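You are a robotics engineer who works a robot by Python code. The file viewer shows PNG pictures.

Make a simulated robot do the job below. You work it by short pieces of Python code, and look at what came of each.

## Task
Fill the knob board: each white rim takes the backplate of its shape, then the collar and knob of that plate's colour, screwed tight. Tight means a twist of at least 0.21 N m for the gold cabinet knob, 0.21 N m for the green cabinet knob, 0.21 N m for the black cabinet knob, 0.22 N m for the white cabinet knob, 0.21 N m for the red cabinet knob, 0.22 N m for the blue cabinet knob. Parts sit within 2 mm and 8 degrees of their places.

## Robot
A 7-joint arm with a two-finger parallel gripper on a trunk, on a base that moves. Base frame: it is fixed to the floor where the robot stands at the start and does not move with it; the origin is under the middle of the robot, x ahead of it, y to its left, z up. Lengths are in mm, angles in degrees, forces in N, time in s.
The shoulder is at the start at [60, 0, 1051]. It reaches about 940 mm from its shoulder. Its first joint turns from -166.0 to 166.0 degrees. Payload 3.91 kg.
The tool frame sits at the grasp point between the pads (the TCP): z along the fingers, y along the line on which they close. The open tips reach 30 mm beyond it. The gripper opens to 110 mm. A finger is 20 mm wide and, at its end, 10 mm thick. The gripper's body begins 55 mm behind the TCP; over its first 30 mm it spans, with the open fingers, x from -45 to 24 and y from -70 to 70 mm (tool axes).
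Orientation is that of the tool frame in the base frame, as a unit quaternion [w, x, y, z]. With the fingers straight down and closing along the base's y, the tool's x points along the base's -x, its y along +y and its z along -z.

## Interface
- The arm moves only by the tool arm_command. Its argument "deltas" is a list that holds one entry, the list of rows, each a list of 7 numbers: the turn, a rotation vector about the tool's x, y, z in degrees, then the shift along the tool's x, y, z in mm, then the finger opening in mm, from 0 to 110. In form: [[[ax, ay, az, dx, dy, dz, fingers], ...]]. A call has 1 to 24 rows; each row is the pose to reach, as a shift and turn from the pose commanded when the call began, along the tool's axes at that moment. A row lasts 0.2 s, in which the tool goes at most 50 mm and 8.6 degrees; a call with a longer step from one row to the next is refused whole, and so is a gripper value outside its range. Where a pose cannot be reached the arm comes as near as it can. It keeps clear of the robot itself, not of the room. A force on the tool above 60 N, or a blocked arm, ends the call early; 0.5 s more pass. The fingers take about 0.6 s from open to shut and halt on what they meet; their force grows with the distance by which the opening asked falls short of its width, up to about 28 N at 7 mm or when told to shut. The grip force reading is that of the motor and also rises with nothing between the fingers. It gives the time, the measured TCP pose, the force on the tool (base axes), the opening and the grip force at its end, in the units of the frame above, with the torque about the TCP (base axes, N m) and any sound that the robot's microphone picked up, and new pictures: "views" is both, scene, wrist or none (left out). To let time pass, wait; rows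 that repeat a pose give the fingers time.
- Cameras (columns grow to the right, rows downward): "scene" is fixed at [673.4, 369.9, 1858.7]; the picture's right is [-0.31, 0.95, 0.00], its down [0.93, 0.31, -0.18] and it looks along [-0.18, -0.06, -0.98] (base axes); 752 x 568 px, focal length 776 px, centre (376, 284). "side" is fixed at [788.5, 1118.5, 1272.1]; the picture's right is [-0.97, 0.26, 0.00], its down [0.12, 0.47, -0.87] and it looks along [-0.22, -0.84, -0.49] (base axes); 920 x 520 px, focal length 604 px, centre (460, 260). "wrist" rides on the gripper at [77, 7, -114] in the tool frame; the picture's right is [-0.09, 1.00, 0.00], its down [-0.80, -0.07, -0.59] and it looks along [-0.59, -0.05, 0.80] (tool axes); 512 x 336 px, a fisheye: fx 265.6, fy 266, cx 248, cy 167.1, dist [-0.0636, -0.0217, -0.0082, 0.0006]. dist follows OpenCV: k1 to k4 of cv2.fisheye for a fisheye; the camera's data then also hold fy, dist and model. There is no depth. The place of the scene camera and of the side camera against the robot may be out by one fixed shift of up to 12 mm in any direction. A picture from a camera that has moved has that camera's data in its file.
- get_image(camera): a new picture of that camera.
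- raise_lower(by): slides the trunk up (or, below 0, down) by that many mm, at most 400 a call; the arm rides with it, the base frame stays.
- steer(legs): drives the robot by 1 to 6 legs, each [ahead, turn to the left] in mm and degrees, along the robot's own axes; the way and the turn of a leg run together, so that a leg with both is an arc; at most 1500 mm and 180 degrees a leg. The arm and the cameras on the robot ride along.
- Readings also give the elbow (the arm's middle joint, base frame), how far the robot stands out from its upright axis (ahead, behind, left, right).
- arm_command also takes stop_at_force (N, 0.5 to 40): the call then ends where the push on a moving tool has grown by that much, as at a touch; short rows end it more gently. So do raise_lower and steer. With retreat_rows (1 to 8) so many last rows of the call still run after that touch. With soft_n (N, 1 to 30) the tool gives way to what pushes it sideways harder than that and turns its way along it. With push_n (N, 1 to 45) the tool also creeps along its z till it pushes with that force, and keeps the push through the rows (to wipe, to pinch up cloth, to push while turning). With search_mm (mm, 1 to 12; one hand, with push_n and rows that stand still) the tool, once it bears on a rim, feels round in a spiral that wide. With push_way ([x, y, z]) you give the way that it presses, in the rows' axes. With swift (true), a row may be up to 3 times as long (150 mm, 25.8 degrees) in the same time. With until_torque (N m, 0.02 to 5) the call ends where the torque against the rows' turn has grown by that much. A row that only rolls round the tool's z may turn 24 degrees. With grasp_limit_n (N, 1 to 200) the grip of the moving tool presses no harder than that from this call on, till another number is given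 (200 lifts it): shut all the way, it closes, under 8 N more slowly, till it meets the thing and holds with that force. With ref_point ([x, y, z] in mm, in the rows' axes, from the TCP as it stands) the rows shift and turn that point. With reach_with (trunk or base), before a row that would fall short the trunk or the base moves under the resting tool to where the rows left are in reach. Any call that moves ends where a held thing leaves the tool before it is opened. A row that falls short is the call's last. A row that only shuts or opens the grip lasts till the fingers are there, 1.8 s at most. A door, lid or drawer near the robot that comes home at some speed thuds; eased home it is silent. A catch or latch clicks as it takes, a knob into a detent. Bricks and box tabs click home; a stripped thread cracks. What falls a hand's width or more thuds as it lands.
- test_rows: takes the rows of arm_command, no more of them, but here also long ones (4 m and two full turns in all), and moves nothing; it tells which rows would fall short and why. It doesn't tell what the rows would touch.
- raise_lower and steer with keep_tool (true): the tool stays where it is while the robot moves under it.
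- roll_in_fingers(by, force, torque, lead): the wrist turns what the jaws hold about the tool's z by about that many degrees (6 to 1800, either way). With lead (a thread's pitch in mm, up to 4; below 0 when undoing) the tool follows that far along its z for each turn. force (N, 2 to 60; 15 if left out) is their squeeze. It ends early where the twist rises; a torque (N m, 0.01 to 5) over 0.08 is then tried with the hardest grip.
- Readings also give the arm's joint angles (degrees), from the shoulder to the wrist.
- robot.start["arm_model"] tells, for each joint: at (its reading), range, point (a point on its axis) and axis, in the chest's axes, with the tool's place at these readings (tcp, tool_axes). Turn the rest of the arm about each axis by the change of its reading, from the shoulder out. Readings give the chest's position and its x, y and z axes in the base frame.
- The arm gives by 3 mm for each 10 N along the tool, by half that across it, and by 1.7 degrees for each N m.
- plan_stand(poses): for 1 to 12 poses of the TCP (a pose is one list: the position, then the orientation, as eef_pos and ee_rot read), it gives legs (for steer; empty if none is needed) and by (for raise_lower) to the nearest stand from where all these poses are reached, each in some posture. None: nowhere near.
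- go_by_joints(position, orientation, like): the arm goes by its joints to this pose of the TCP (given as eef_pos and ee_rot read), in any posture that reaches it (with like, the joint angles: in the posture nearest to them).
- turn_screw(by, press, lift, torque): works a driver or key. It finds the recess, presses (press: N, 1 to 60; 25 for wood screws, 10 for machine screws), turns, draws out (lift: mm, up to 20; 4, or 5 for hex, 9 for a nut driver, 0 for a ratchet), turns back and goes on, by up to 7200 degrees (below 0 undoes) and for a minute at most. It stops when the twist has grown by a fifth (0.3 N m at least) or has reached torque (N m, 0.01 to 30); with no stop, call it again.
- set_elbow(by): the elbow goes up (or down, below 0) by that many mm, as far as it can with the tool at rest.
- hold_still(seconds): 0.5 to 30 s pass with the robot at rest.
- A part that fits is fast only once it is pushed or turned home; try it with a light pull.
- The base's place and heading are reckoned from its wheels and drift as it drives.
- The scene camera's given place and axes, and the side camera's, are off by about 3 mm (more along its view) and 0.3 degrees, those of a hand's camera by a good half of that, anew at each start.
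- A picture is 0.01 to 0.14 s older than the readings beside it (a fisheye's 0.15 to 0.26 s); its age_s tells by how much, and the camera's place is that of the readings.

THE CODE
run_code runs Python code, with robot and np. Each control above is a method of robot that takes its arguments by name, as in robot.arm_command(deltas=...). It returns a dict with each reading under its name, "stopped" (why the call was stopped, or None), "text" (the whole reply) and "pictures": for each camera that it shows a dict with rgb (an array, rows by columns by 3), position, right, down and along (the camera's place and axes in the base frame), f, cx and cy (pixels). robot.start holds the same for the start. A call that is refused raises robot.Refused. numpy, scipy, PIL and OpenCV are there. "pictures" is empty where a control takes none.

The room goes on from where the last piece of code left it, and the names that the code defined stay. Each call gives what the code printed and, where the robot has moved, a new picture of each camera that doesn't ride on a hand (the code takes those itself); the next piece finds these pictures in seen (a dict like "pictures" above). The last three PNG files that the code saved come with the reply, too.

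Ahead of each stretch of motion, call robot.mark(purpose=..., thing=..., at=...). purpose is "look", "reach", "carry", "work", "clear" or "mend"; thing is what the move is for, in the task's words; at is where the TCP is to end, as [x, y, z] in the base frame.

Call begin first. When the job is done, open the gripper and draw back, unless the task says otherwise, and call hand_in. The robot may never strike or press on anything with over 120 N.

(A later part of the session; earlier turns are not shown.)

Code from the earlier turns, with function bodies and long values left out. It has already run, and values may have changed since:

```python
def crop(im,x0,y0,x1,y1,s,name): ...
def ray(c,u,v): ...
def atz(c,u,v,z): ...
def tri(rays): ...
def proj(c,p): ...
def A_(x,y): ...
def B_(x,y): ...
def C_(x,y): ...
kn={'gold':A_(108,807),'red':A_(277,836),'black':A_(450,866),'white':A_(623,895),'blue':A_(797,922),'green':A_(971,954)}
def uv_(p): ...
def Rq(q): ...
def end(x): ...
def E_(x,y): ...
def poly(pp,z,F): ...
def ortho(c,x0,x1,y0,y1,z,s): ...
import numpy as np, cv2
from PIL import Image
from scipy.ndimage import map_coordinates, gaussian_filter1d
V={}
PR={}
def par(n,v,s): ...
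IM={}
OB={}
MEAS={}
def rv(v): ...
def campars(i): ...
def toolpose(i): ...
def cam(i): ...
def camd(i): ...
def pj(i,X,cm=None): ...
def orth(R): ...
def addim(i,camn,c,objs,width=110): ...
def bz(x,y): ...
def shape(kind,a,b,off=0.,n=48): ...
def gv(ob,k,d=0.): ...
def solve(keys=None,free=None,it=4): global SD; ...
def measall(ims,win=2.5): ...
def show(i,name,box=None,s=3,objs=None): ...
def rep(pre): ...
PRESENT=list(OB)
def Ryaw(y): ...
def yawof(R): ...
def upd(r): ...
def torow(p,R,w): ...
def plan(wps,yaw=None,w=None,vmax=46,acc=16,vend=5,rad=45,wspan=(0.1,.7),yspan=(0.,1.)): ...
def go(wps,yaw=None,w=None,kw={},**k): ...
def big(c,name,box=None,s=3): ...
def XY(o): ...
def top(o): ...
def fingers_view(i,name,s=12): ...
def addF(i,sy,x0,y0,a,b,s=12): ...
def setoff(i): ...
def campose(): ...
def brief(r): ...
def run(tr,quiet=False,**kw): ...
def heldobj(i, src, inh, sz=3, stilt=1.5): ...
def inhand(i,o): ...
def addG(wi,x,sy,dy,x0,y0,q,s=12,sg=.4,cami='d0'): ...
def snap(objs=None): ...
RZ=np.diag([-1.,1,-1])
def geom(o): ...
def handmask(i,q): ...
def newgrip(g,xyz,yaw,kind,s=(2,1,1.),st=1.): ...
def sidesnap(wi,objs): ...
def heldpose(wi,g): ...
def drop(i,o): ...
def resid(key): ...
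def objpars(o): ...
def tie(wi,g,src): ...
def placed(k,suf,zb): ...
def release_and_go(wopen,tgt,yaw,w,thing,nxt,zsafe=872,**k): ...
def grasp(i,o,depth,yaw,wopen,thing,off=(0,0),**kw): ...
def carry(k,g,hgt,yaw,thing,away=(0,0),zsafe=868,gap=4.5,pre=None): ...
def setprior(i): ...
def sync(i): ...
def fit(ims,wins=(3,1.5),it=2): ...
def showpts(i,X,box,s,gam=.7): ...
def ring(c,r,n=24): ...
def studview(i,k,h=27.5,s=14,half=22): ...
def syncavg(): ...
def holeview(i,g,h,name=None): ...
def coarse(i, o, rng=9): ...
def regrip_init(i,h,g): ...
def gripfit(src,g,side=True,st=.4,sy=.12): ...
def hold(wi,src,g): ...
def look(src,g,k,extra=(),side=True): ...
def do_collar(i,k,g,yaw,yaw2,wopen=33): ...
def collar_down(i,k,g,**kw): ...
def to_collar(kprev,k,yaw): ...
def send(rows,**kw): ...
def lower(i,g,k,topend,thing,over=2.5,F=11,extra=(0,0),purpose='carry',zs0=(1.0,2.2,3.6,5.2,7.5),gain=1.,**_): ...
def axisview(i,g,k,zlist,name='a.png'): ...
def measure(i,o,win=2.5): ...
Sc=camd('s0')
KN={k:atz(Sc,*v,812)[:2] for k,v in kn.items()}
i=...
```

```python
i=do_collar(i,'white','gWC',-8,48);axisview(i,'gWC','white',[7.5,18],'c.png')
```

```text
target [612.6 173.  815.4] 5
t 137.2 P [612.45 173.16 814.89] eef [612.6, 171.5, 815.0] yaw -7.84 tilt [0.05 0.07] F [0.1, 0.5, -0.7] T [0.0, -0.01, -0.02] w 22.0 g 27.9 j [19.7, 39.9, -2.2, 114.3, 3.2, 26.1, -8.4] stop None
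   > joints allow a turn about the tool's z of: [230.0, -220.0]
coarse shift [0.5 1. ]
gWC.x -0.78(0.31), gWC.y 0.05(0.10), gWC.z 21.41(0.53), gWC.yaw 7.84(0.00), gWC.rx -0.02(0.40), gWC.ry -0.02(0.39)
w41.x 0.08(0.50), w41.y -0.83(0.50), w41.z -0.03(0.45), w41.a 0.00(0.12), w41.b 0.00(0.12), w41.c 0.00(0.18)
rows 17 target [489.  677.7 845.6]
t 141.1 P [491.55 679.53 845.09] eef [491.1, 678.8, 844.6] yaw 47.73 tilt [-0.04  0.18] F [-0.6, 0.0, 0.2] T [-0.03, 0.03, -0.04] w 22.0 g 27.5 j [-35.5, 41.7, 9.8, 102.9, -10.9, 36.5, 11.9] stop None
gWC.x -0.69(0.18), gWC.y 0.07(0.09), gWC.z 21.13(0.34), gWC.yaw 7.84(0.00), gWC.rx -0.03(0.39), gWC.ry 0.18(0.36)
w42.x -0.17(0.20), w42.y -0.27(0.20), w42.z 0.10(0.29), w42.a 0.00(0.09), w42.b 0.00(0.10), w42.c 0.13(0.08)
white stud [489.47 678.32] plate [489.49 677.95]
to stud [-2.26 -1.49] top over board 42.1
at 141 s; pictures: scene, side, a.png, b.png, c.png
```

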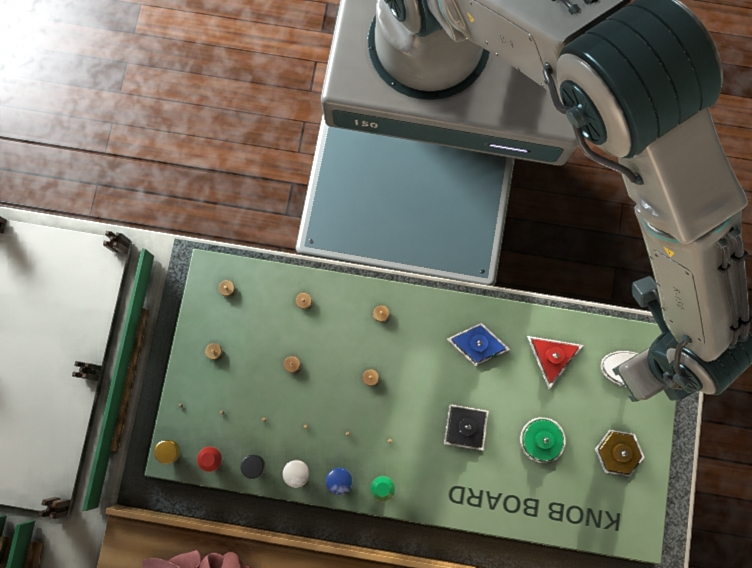

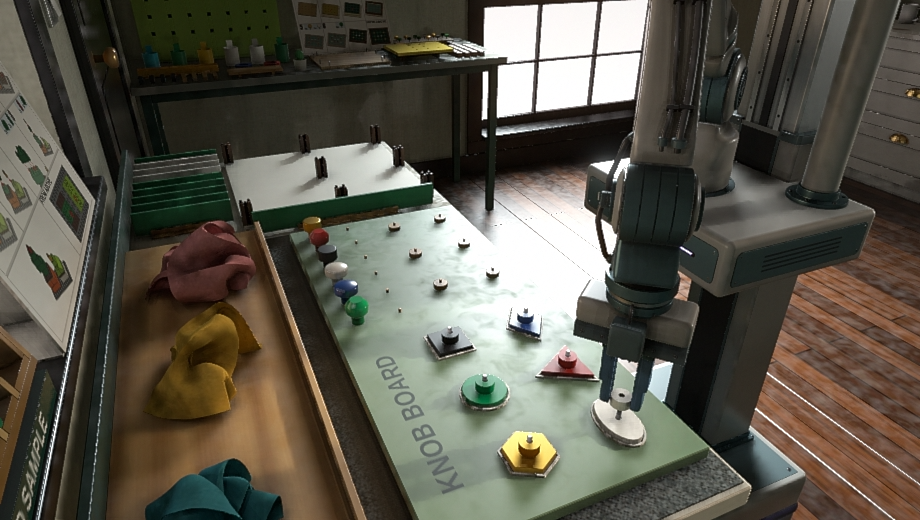

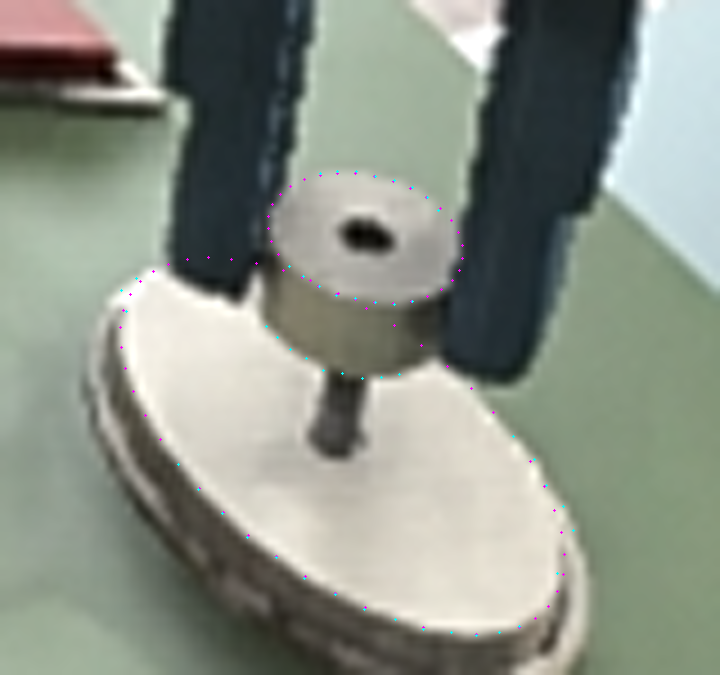

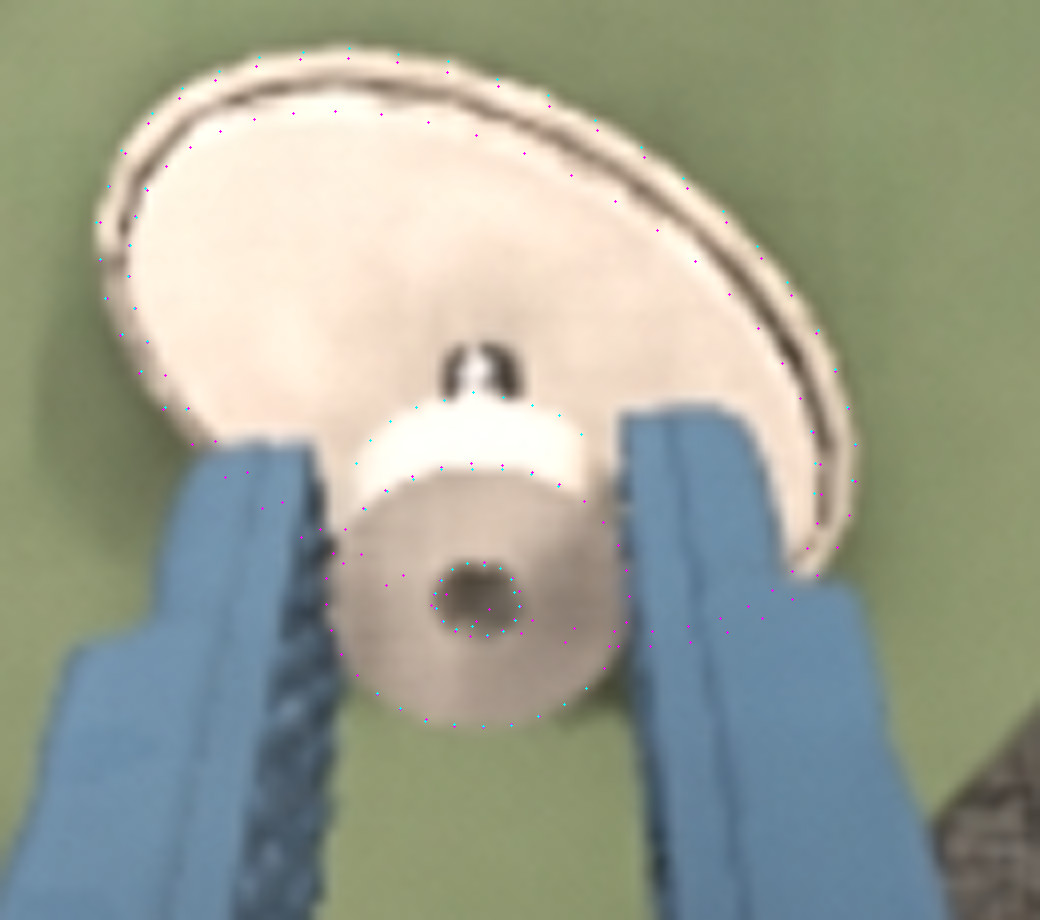

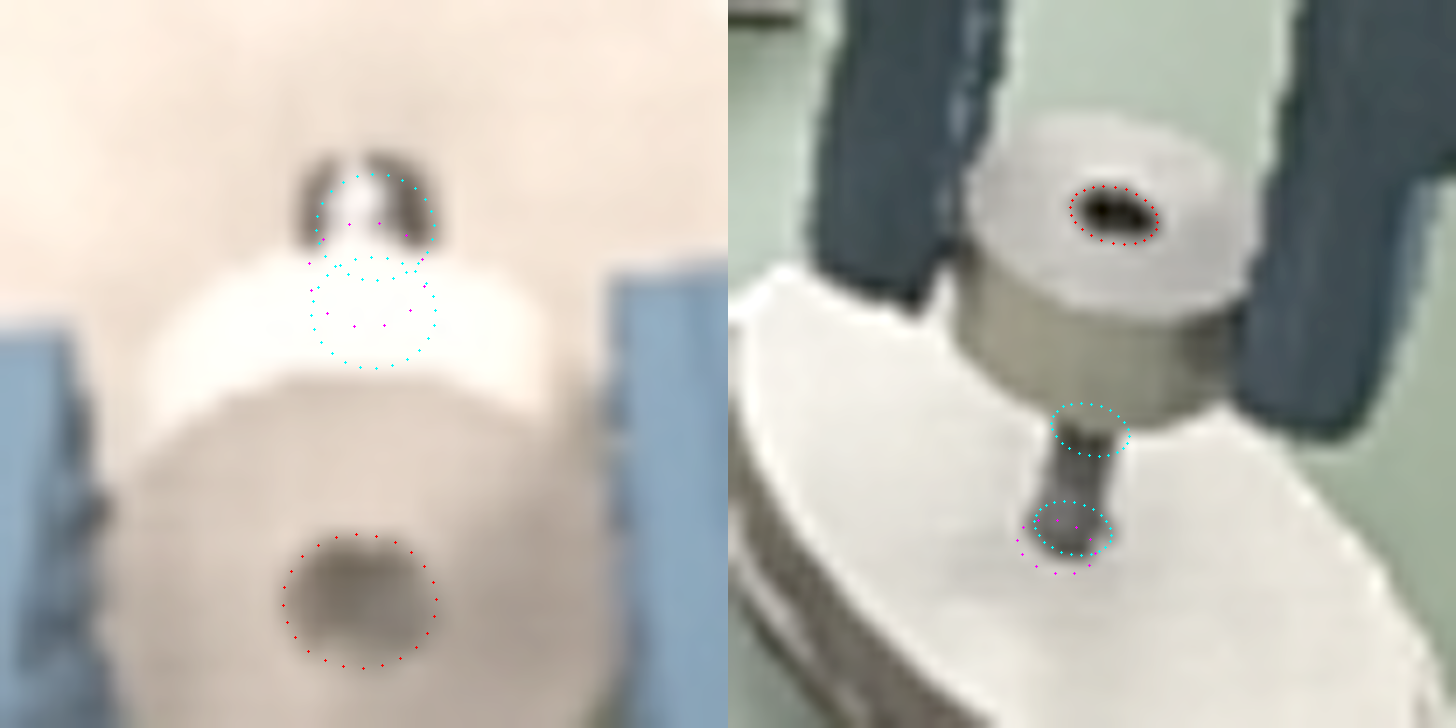

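```python
ok=collar_down(i,'white','gWC',extra=(0,-.25),gain=.95,zs0=(.4,1.0,2.2,3.6,5.2,7.5));print(ok)
def tile(views,s=8,half=24):
    out=[]
    for j,k in views:
        q=pj(j,np.r_[KN[k],803])[0].round().astype(int);im=IM[j]['c']['rgb']
        pad=cv2.copyMakeBorder(im,half,half,half,half,cv2.BORDER_CONSTANT)
        c=cv2.resize(pad[q[1]:q[1]+2*half,q[0]:q[0]+2*half],None,fx=s,fy=s,interpolation=cv2.INTER_CUBIC);out.append((255*(c/255.)**.7).astype(np.uint8))
    return np.hstack(out)
Image.fromarray(np.vstack([tile([('w31','green'),('w31','blue'),('w20','green'),('w17','green')]),tile([('w2','white'),('w2','blue'),('w37','black'),('w37','red')]),tile([('w37','gold'),('w10','white'),('w10','black'),('w40','blue')])])).save('a.png')
Image.fromarray(np.vstack([tile([('d0',k) for k in('green','blue','white')],12,18),tile([('d0',k) for k in('black','red','gold')],12,18)])).save('b.png')
```

```text
t 143.6 P [489.09 678.67 823.82] eef [489.3, 678.2, 823.6] yaw 47.72 tilt [0.09 0.16] F [-1.2, 0.2, 7.2] T [-0.06, 0.02, 0.03] w 22.0 g 27.8 j [-36.0, 44.1, 9.2, 103.1, -11.4, 33.8, 12.3] stop None
went down 21.5 of 23.4
True
at 144 s; pictures: scene, side, c.png, a.png, b.png
```

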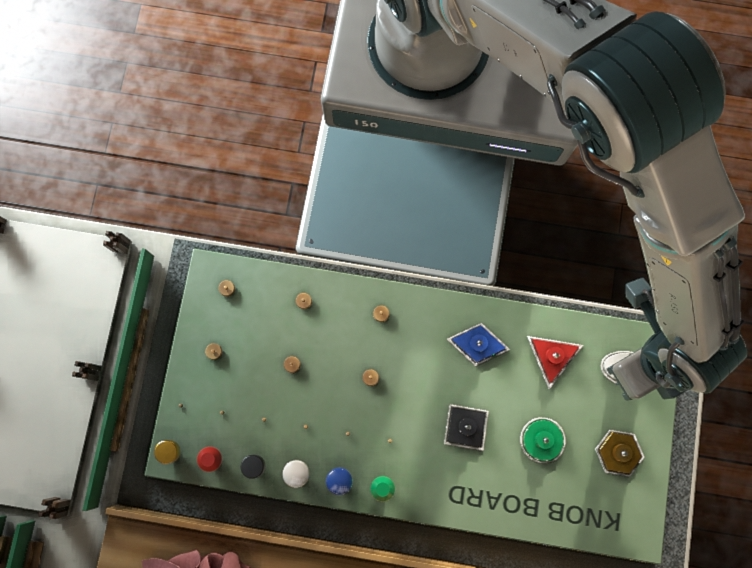

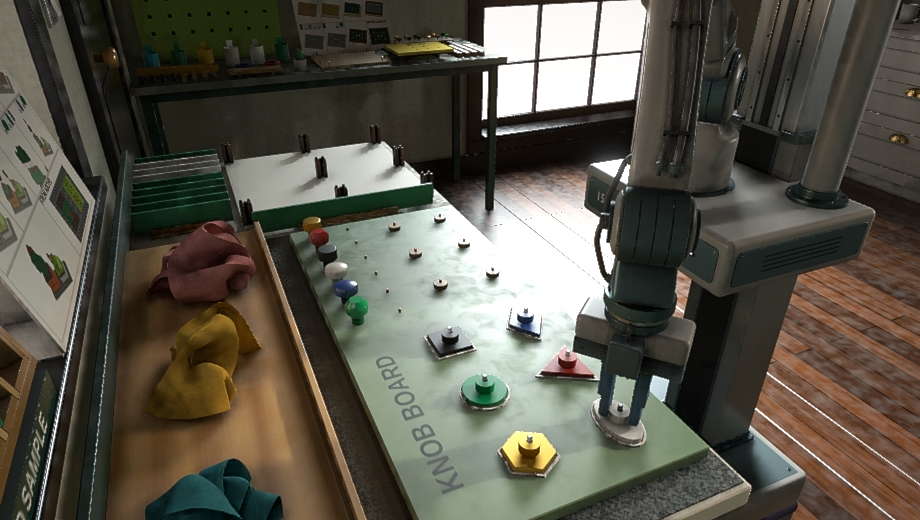

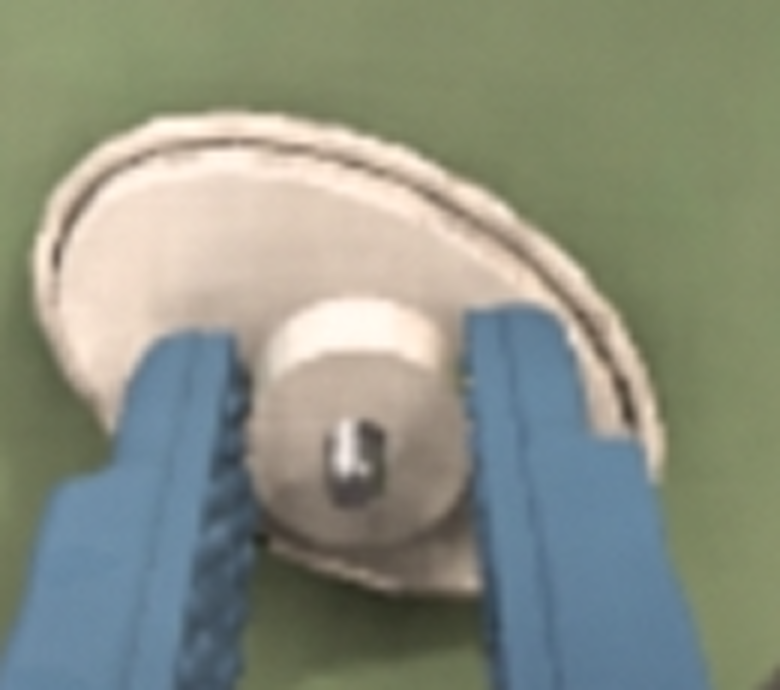

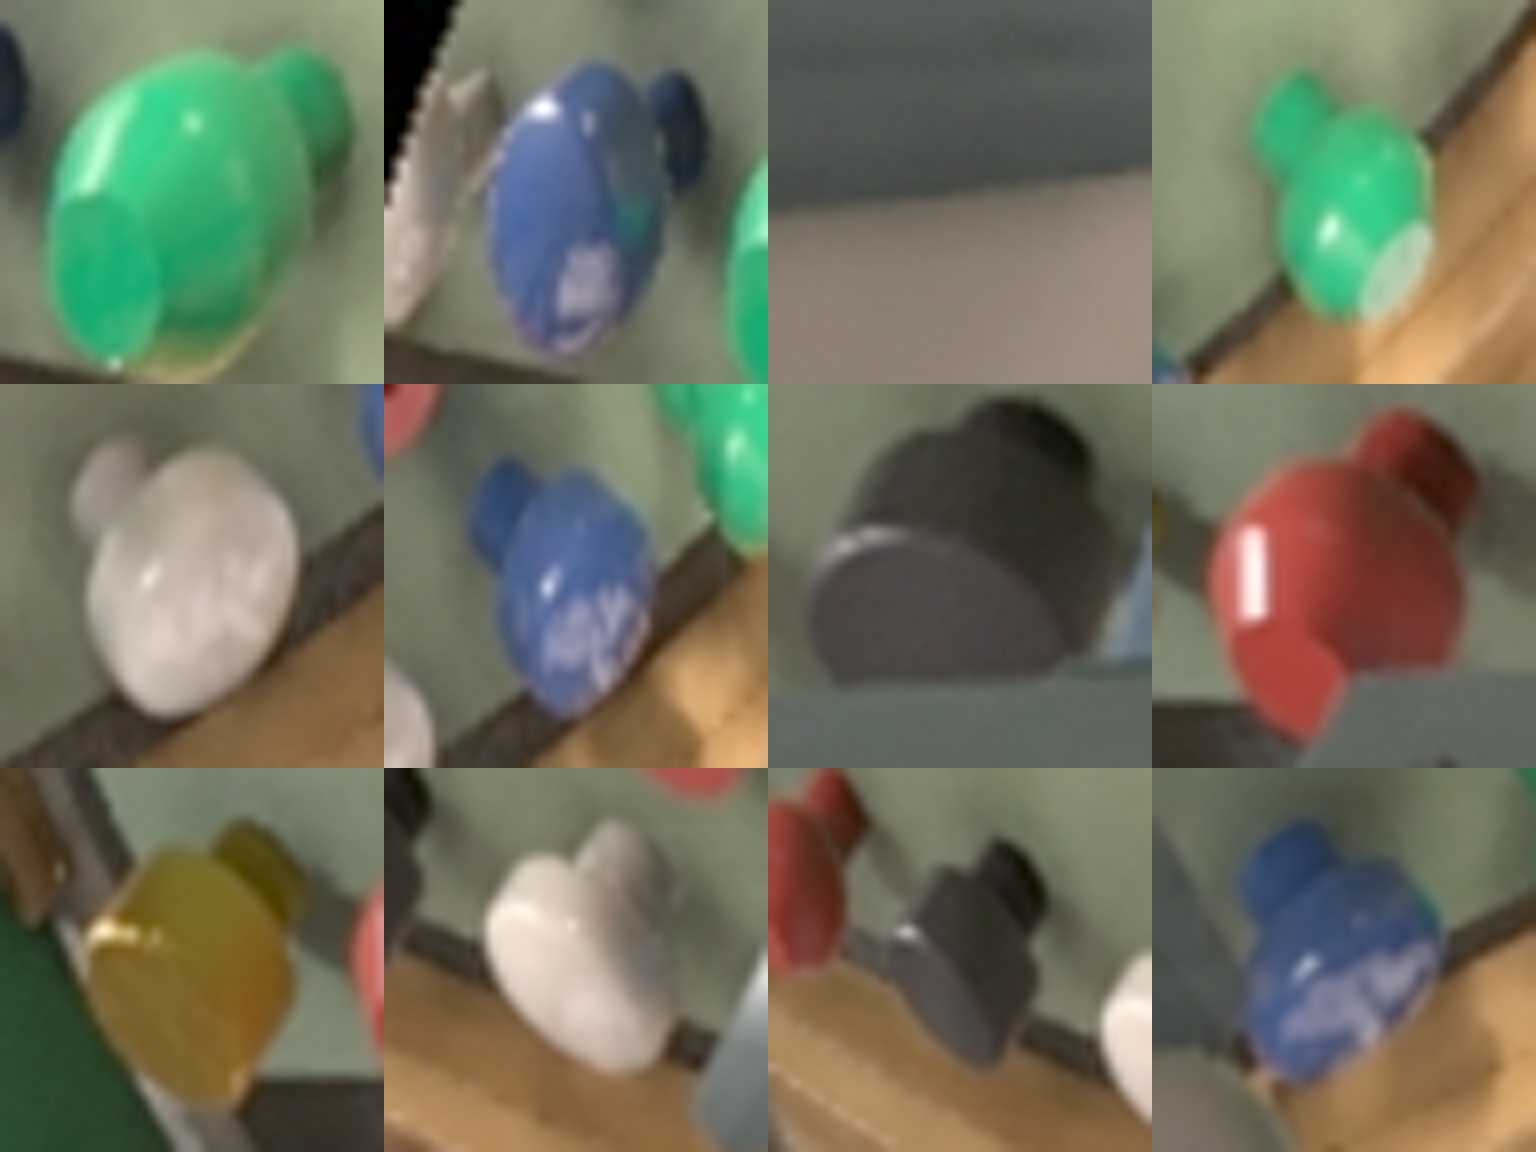

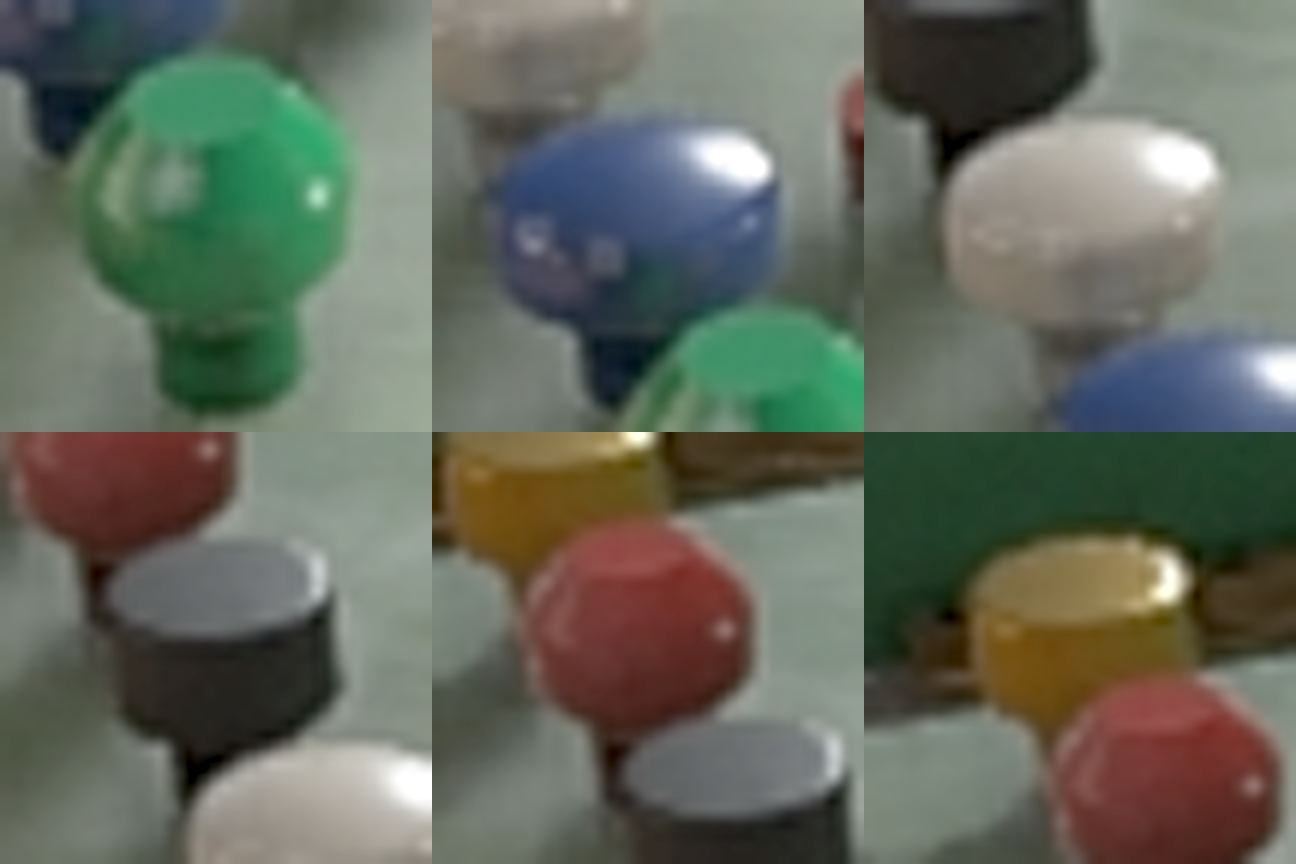

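```python
KT={'green':'ball','red':'ball','blue':'mush','white':'mush','black':'drum','gold':'drum'}
K0={'ball':dict(za=14,zb=22,zc=27,H=38.4,rt=8.4,ra=9),'mush':dict(za=15,zb=20,zc=27,H=33,rt=11,ra=10),'drum':dict(za=15,zb=16,zc=32,H=33,rt=15,ra=14)}
R0_={'green':16.4,'red':16.7,'blue':18.1,'white':18.4,'black':16,'gold':17}
for k,t in KT.items():
    for a,v in K0[t].items(): par(k+'K.'+a,v,2.5)
    par(k+'K.R',R0_[k],1);par(k+'K.rs',8.4,.7);par(k+'K.x',KN[k][0],3);par(k+'K.y',KN[k][1],3)
    OB[k+'K']=dict(type='rev',kind='circ',k=k,x=k+'K.x',y=k+'K.y',zb=0.,h=k+'K.H')
    OB[k+'S']=dict(type='prism',kind='circ',x=k+'K.x',y=k+'K.y',zb=0.,h=k+'K.za',a=k+'K.rs',n=32,lone=True,stem=k)
def profile(k):
    g=lambda a:V[k+'K.'+a];P=[(g('ra'),g('za')),(g('R'),g('zb')),(g('R'),g('zc'))]
    if KT[k]=='mush': P+=[(g('rt'),g('H')-(g('H')-g('zc'))*.3),(1,g('H'))]
    else: P+=[(g('rt'),g('H'))]
    P=np.array(P);return np.vstack([P[:1]]+[P[j]+np.array([[1/3],[2/3],[1]])*(P[j+1]-P[j]) for j in range(len(P)-1)])
TT=np.arange(48)*2*np.pi/48;CS=np.c_[np.cos(TT),np.sin(TT)]
_geom5=geom;_objpars5=objpars;_measure5=measure
def frame_of(ob,H):
    if 'frame' in ob:
        g=ob['g'];tp,tR=toolpose(ob['frame']);R=tR@RZ@rv([V[g+'.rx'],V[g+'.ry'],0])
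        return tp+tR@np.array([V[g+'.x'],V[g+'.y'],V[g+'.z']])-R[:,2]*H,R
    x,y=gv(ob,'x'),gv(ob,'y');return np.array([x,y,bz(x,y)+gv(ob,'zb')]),rv([gv(ob,'rx'),gv(ob,'ry'),0])
def geom(o):
    ob=OB[o]
    if ob['type']=='rev':
        P=profile(ob['k']);c,R=frame_of(ob,V[ob['k']+'K.H'])
        X=np.concatenate([P[:,0,None,None]*CS[None],np.repeat(P[:,1,None,None],48,1)],2).reshape(-1,3)
        return c+X@R.T,None
    if 'stem' in ob:
        k=ob['stem'];c,R=frame_of(ob,V[k+'K.H']);p,n=shape('circ',V[k+'K.rs'],0,0,32)
        return c+np.r_[np.c_[p,np.full(32,V[k+'K.za'])],np.c_[p,np.zeros(32)]]@R.T,np.c_[np.r_[n,n],np.zeros(64)]@R.T
    return _geom5(o)
def objpars(o):
    ps=_objpars5(o)
    if o in OB and OB[o]['type']=='rev': ps=ps+[OB[o]['k']+'K.'+a for a in('za','zb','zc','H','rt','ra','R')]
    if o in OB and 'stem' in OB[o]: ps=ps+[OB[o]['stem']+'K.'+a for a in('za','H','rs')]
    return ps
def edges(i,q,nn,win):
    f=IM[i]['f'];t=np.c_[-nn[:,1],nn[:,0]];s=np.arange(-8,8.01,.25);pts=q[:,None]+s[None,:,None]*nn[:,None]
    pr=np.stack([sum(map_coordinates(f[...,c],[pts[...,1]+d*t[:,1,None],pts[...,0]+d*t[:,0,None]],order=1,mode='nearest') for d in(-.7,0,.7))/3 for c in range(3)],-1)
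    g=np.linalg.norm(gaussian_filter1d(pr,2.5,axis=1,order=1)*4,axis=2)
    k=np.argmax(np.where(np.abs(s)<=win,g,-1e9),1);r=np.arange(len(k));a,b,c=g[r,k-1],g[r,k],g[r,k+1]
    return (b>=a)&(b>=c)&(b>5),s[k]+.125*(a-c)/np.minimum(a-2*b+c,-1e-6),b
def sil(i,o):
    X,_=geom(o);q=pj(i,X);h=cv2.convexHull(q.astype(np.float32))[:,0].astype(float);c=h.mean(0)
    e=np.roll(h,-1,0)-h;L=np.linalg.norm(e,axis=1);h=h[L>1e-3];e=e[L>1e-3]/L[L>1e-3,None];n=np.c_[e[:,1],-e[:,0]];n*=np.sign(((h-c)*n).sum(1))[:,None]
    D=((q[:,None]-h[None])*n[None]).sum(2);j=D.argmax(1);idx=np.where(D.max(1)>-.06)[0]
    ang=np.arctan2(*(q[idx]-c).T);_,u=np.unique(np.floor(ang/(2*np.pi)*44),return_index=True);idx=idx[u]
    return X,q,idx,n[j[idx]]
def measure(i,o,win=2.5):
    ob=OB[o]
    if ob['type']!='rev' and 'stem' not in ob: return _measure5(i,o,win)
    MEAS.pop((i,o),None);cp,cR=cam(i);X,_=geom(o);v=X.mean(0)-cp
    if v@cR[2]/np.linalg.norm(v)<.5: return
    X,q,idx,nn=sil(i,o);H,Wd=IM[i]['f'].shape[:2];p=q[idx]
    use=(p[:,0]>8)&(p[:,0]<Wd-8)&(p[:,1]>8)&(p[:,1]<H-8)&~handmask(i,p)
    for o2 in IM[i]['objs']:
        if o2==o or not(OB[o2]['type']=='rev' or 'stem' in OB[o2]): continue
        X2,_=geom(o2);own=np.linalg.norm((X2.mean(0)-X.mean(0))[:2])<5
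        if np.linalg.norm(X2.mean(0)-X.mean(0))>130: continue
        if not own and np.linalg.norm(X2.mean(0)-cp)>np.linalg.norm(v): continue
        h=cv2.convexHull(pj(i,X2).astype(np.float32));use&=np.array([cv2.pointPolygonTest(h,(float(a),float(b)),True)<-1.5 for a,b in p])
    idx=idx[use];nn=nn[use]
    if len(idx)<4: return
    ok,so,b=edges(i,q[idx],nn,win)
    if ok.sum()<4: return
    MEAS[(i,o)]=dict(idx=idx[ok],m=q[idx[ok]]+so[ok,None]*nn[ok],n=nn[ok],w=np.minimum(1,b[ok]/20)*ob.get('w',1.))
def show(i,name,box=None,s=3,objs=None,ret=False):
    im=IM[i]['c']['rgb'];x0,y0,x1,y1=box or (0,0,im.shape[1],im.shape[0]);pad=cv2.copyMakeBorder(im,100,100,100,100,cv2.BORDER_CONSTANT)
    c=cv2.resize(pad[y0+100:y1+100,x0+100:x1+100],None,fx=s,fy=s,interpolation=cv2.INTER_CUBIC)
    f=lambda q:(int(round((q[0]-x0+.5)*s-.5)),int(round((q[1]-y0+.5)*s-.5)))
    for o in (IM[i]['objs'] if objs is None else objs):
        X,_=geom(o);q=pj(i,X)
        if not np.all(np.abs(q)<3000): continue
        qq=q[sil(i,o)[2]] if (OB[o]['type']=='rev' or 'stem' in OB[o]) else q[:len(q)//2]
        for p in qq: cv2.circle(c,f(p),1,(255,0,255),-1)
        if (i,o) in MEAS:
            for p in MEAS[(i,o)]['m']: cv2.circle(c,f(p),1,(0,255,255),-1)
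    if ret: return c
    Image.fromarray(c).save(name)
KO=[k+s for k in KT for s in 'KS'];PRESENT+=KO
kims=['s0','d0','w1','w2','w3','w4','w10','w11','w14','w17','w18','w31','w32','w34','w37','w38','w40','w41']
for j in kims: IM[j]['objs']+=KO
free=[n for n in V if n.split('.')[0] in [k+'K' for k in KT]]
for win in(3,2.5,2,1.5,1.2):
    for j in kims:
        for o in KO: measure(j,o,win)
    solve(keys=[k for k in MEAS if k[1] in KO],free=free,it=2)
for k in KT: rep(k+'K')
def tile(views,s=8,half=24):
    out=[]
    for j,k in views:
        q=pj(j,np.r_[XY(k+'K'),803])[0].round().astype(int);out.append(show(j,'',(q[0]-half,q[1]-half,q[0]+half,q[1]+half),s,KO,True))
    return np.hstack(out)
Image.fromarray(np.vstack([tile([('w31','green'),('w31','blue'),('w14','green'),('w17','green')]),tile([('w2','white'),('w2','blue'),('w37','black'),('w37','red')]),tile([('w37','gold'),('w10','white'),('w10','black'),('w40','blue')])])).save('a.png')
Image.fromarray(np.vstack([tile([('d0',k) for k in('green','blue','white')],12,18),tile([('d0',k) for k in('black','red','gold')],12,18)])).save('b.png')
```

```text
greenK.za 12.96(1.98), greenK.zb 20.51(0.48), greenK.zc 29.80(0.29), greenK.H 38.47(0.59), greenK.rt 8.41(0.71), greenK.ra 11.49(1.16), greenK.R 15.74(0.10), greenK.rs 8.76(0.09), greenK.x 745.96(0.08), greenK.y 403.97(0.07)
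redK.za 12.69(2.25), redK.zb 21.25(0.98), redK.zc 26.71(0.79), redK.H 37.94(0.87), redK.rt 7.75(1.08), redK.ra 11.80(1.12), redK.R 15.78(0.15), redK.rs 8.83(0.18), redK.x 781.28(0.14), redK.y 174.19(0.16)
blueK.za 15.00(2.50), blueK.zb 16.87(0.28), blueK.zc 27.40(0.20), blueK.H 32.59(2.12), blueK.rt 10.71(2.31), blueK.ra 10.00(2.50), blueK.R 16.70(0.11), blueK.rs 8.75(0.15), blueK.x 754.61(0.11), blueK.y 346.51(0.10)
whiteK.za 15.00(2.50), whiteK.zb 17.18(0.32), whiteK.zc 26.88(0.22), whiteK.H 32.51(1.56), whiteK.rt 10.78(1.93), whiteK.ra 10.00(2.50), whiteK.R 17.33(0.10), whiteK.rs 8.98(0.24), whiteK.x 763.45(0.13), whiteK.y 289.54(0.11)
blackK.za 15.00(2.50), blackK.zb 14.75(0.51), blackK.zc 30.44(0.90), blackK.H 31.95(1.18), blackK.rt 13.44(1.84), blackK.ra 14.00(2.50), blackK.R 15.04(0.13), blackK.rs 8.85(0.15), blackK.x 772.45(0.14), blackK.y 232.10(0.12)
goldK.za 15.00(2.50), goldK.zb 15.27(0.51), goldK.zc 31.22(0.30), goldK.H 32.77(2.15), goldK.rt 15.15(0.36), goldK.ra 14.00(2.50), goldK.R 15.40(0.17), goldK.rs 8.64(0.25), goldK.x 789.81(0.16), goldK.y 117.33(0.19)
at 144 s; pictures: a.png, b.png
```

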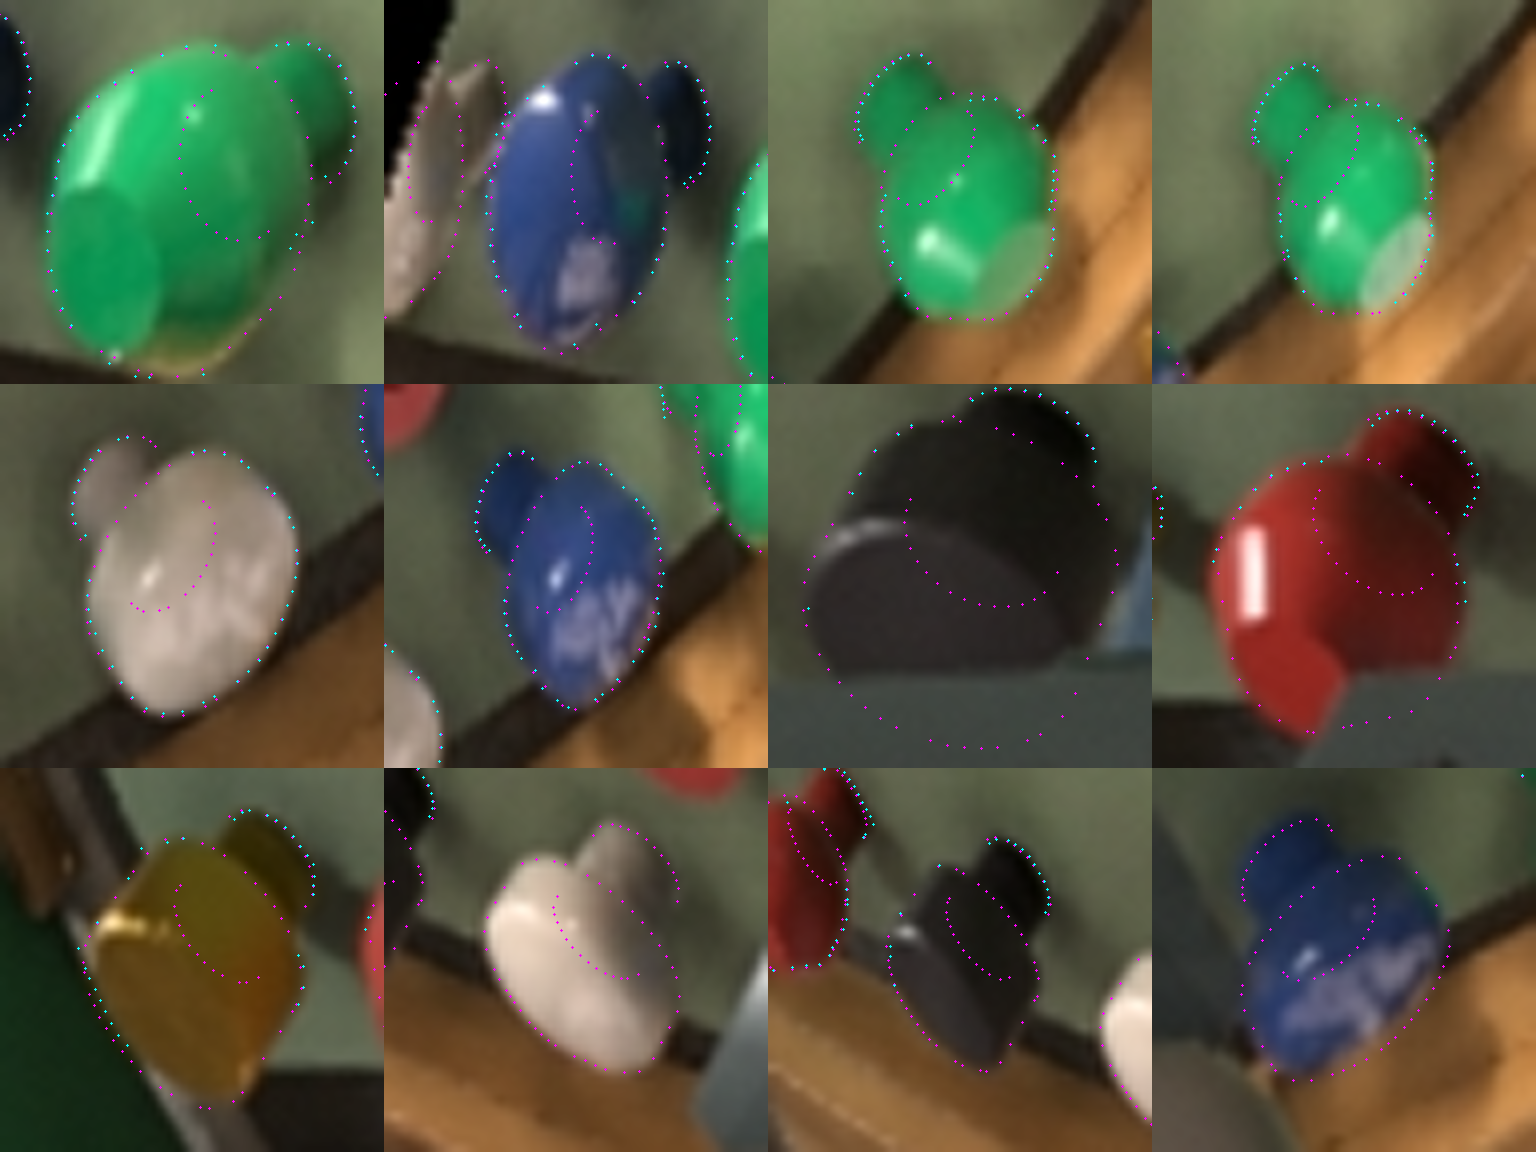

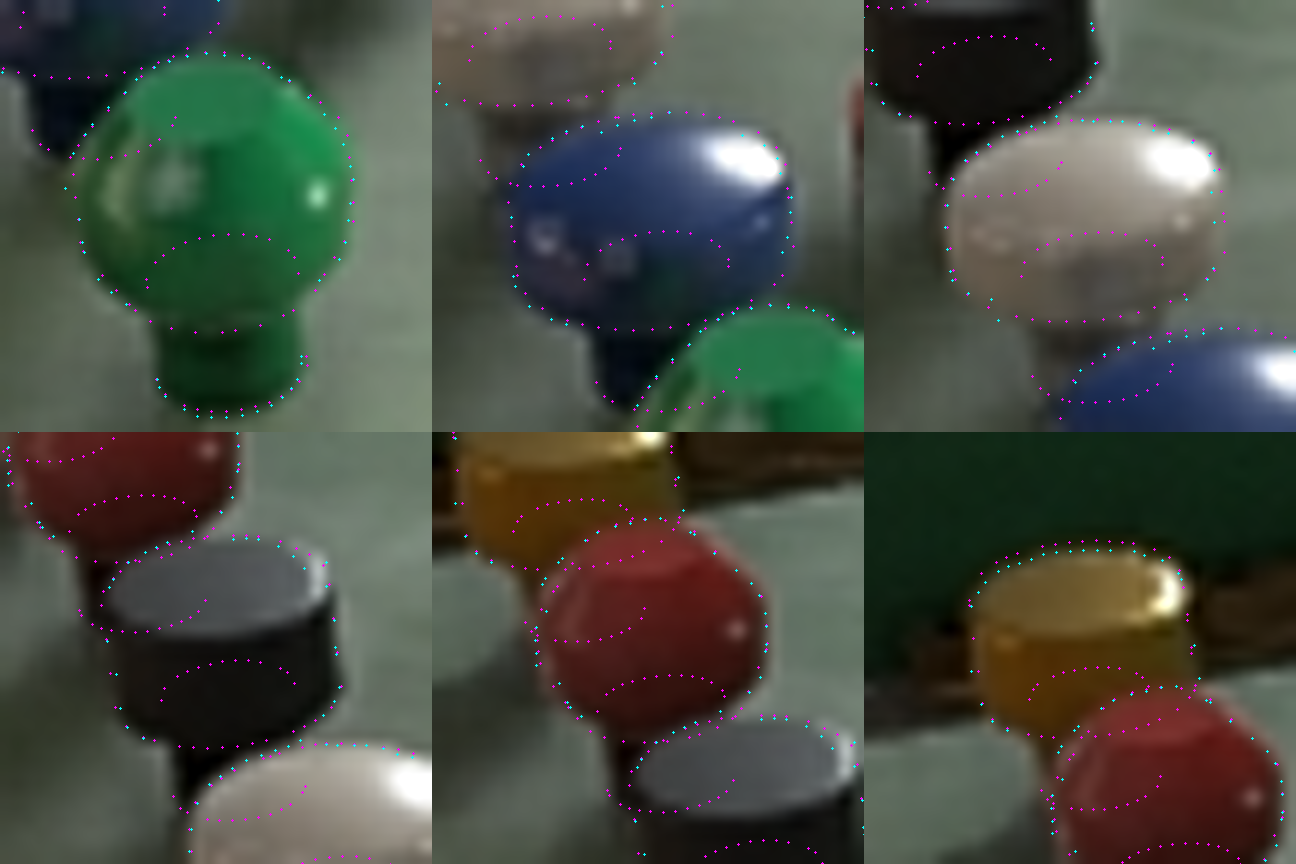

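```python
xy=XY('greenK');tgt=np.array([*xy,top('greenK')+30+10])
r=release_and_go(33,tgt,99,46,'white collar','green cabinet knob',zsafe=868)
n=placed('white','C',V['pl.h']);OB[n]['bot']=True;PR[n+'.rx']=(0,.3);PR[n+'.ry']=(0,.3)
i=snap();di=sidesnap(i,[n,'whiteP2'])
fit([i,di],(3,1.5))
for p in(i,'greenK',n): rep(p)
show(i,'a.png',s=3);q=pj('d0',np.r_[XY(n),top(n)])[0].astype(int);show(di,'b.png',(q[0]-50,q[1]-40,q[0]+50,q[1]+40),8)
```

```text
opened 32.9 [0.1, 0.6, 0.4] None []
t 147.7 P [745.71 402.95 860.58] eef [745.9, 404.6, 858.7] yaw 99.06 tilt [ 0.15 -0.16] F [0.6, -0.3, 0.2] T [0.01, 0.02, -0.02] w 45.8 g 0.2 j [10.7, 50.7, 23.0, 84.5, -23.4, 49.3, -71.0] stop None
   > joints allow a turn about the tool's z of: [300.0, -120.0]
w43.x -0.07(0.21), w43.y 0.23(0.23), w43.z -1.12(0.33), w43.a -0.03(0.11), w43.b -0.03(0.09), w43.c 0.15(0.09)
greenK.za 13.40(2.01), greenK.zb 20.52(0.47), greenK.zc 29.84(0.28), greenK.H 38.37(0.60), greenK.rt 8.67(0.70), greenK.ra 11.56(1.17), greenK.R 15.67(0.09), greenK.rs 8.70(0.10), greenK.x 746.10(0.16), greenK.y 404.04(0.15)
whiteC2.x 489.35(0.44), whiteC2.y 678.43(0.55), whiteC2.zb 7.40(0.62), whiteC2.yaw 98.57(0.00), whiteC2.rx -0.03(0.30), whiteC2.ry 0.04(0.29)
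at 148 s; pictures: scene, side, a.png, b.png
```

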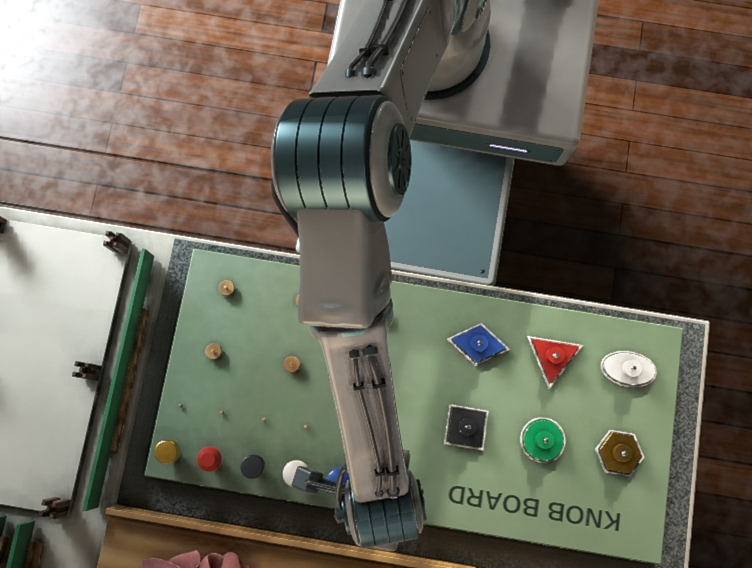

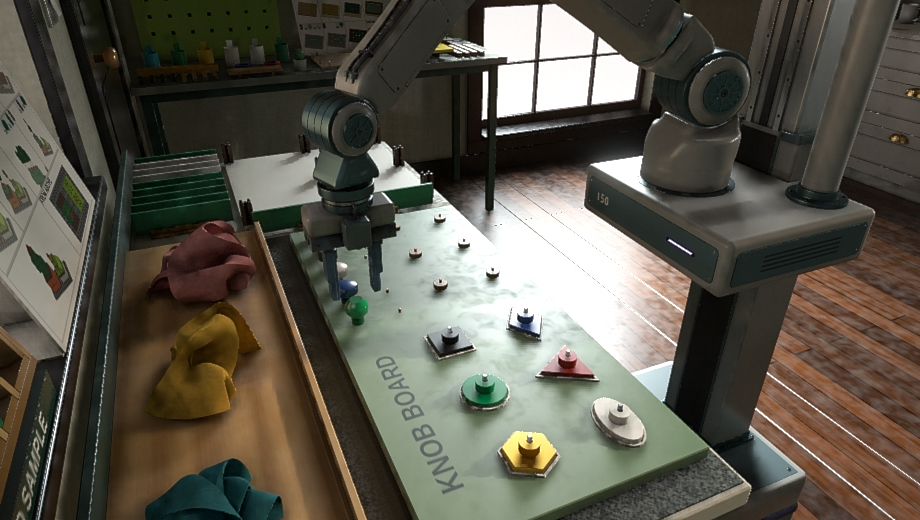

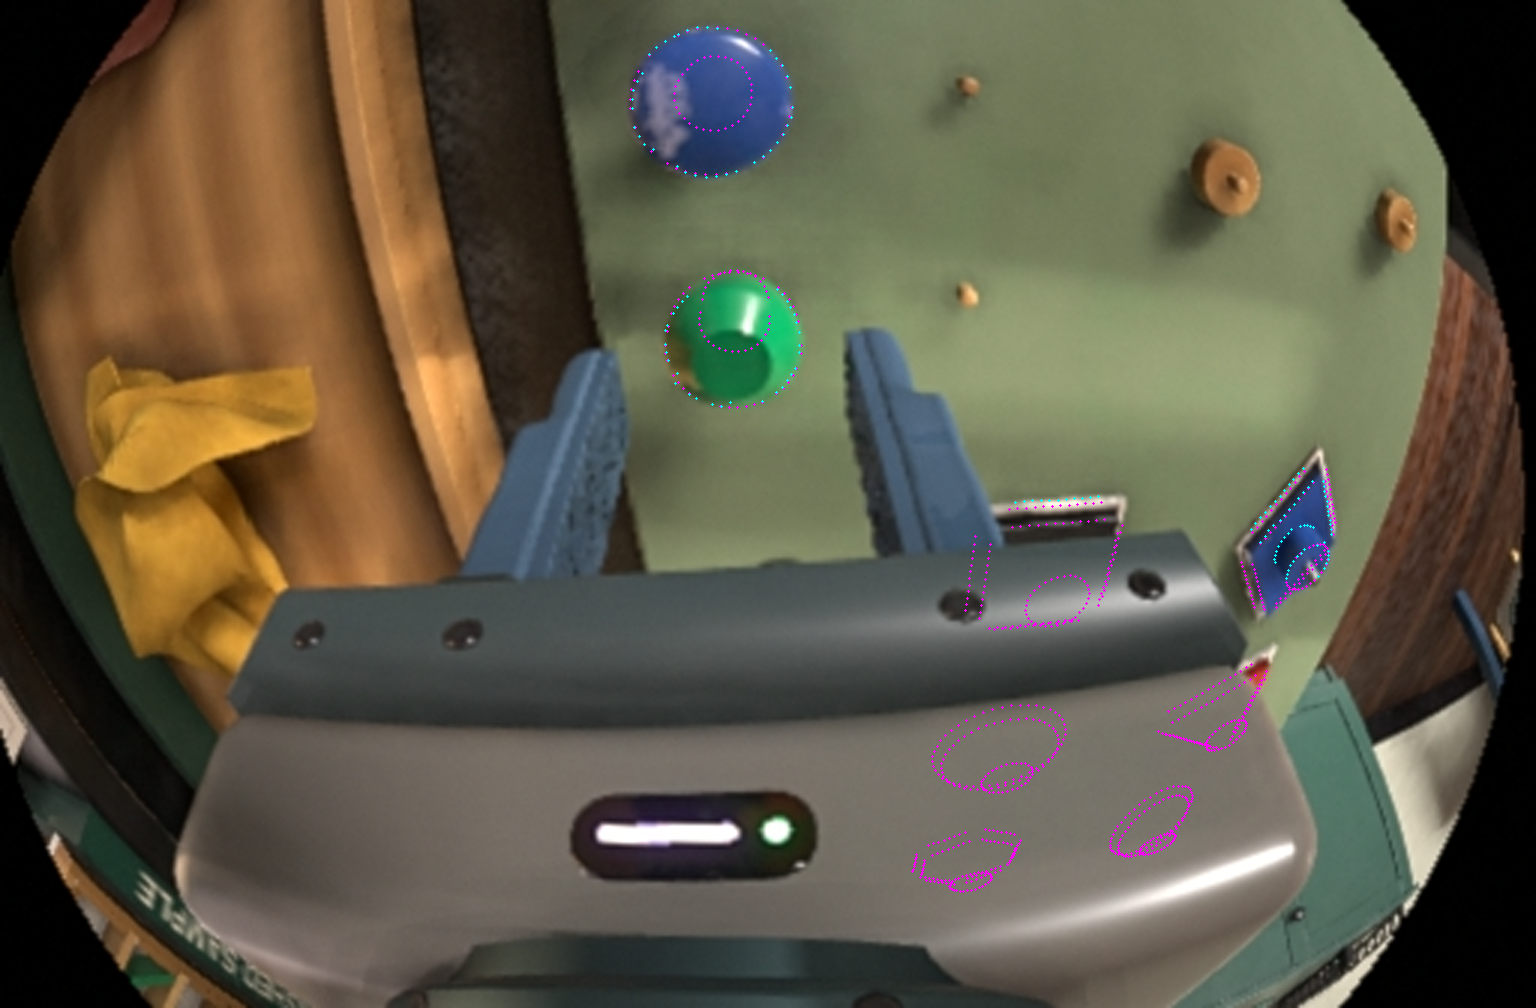

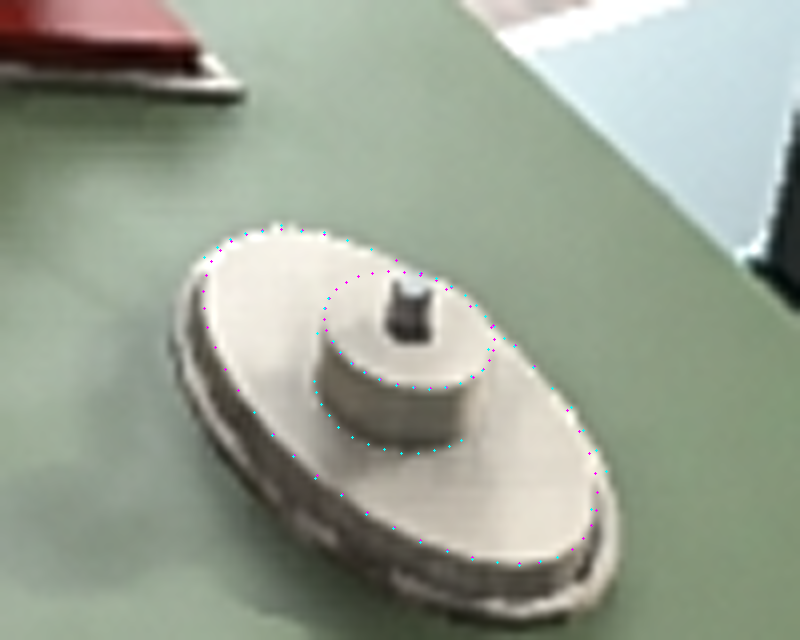

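```python
_hold2=hold
def hold(wi,src,g):
    n=_hold2(wi,src,g)
    if src.endswith('K'): _hold2(wi,src[:-1]+'S',g)
    return n
def kbottom(i,g,k): return frame_of(dict(frame=i,g=g),V[k+'K.H'])[0]
def knob_grip(i,k,g,yaw=99,tips=13):
    H=V[k+'K.H'];r=grasp(i,k+'K',H-tips,yaw,2*V[k+'K.R']+10,k+' cabinet knob')
    PRESENT.remove(k+'K');PRESENT.remove(k+'S');i=snap();syncavg()
    for a in 'xyz': V[i+'.'+a]=PR[i+'.'+a][0]
    ih,_=inhand(i,k+'K');newgrip(g,[0,.03,ih[2]],0,'circ',(2,.12,1.5),.6);h=hold(i,k+'K',g);tie(i,g,k+'K')
    di=sidesnap(i,[h,k+'S@'+i]+[o for o in PRESENT if o in KO])
    fit([i,di],(3.5,2,1.5));rep(g);rep(i)
    q=pj('d0',heldpose(i,g)[0])[0].astype(int)
    Image.fromarray(np.hstack([show(i,'',(195,85,295,185),7,None,True),show(di,'',(q[0]-25,q[1]-15,q[0]+25,q[1]+35),14,None,True)])).save('c.png')
    return r,i
r,i=knob_grip(i,'green','gGK')
```

```text
target [746.1 404.  824.9] 6
t 149.4 P [746.01 402.75 826.06] eef [746.2, 404.2, 823.8] yaw 99.13 tilt [-0.26 -0.01] F [0.7, 0.1, 1.2] T [-0.03, -0.02, -0.02] w 30.7 g 28.1 j [9.5, 54.1, 21.6, 84.0, -24.7, 46.7, -70.0] stop None
   > joints allow a turn about the tool's z of: [290.0, -120.0]
gGK.x 0.23(0.32), gGK.y 0.05(0.11), gGK.z 4.79(0.64), gGK.yaw 0.00(0.00), gGK.rx 0.32(0.40), gGK.ry -0.16(0.50)
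w44.x -0.07(0.21), w44.y 1.54(0.20), w44.z -1.17(0.35), w44.a 0.01(0.12), w44.b -0.06(0.10), w44.c 0.09(0.14)
at 149 s; pictures: scene, side, c.png
```

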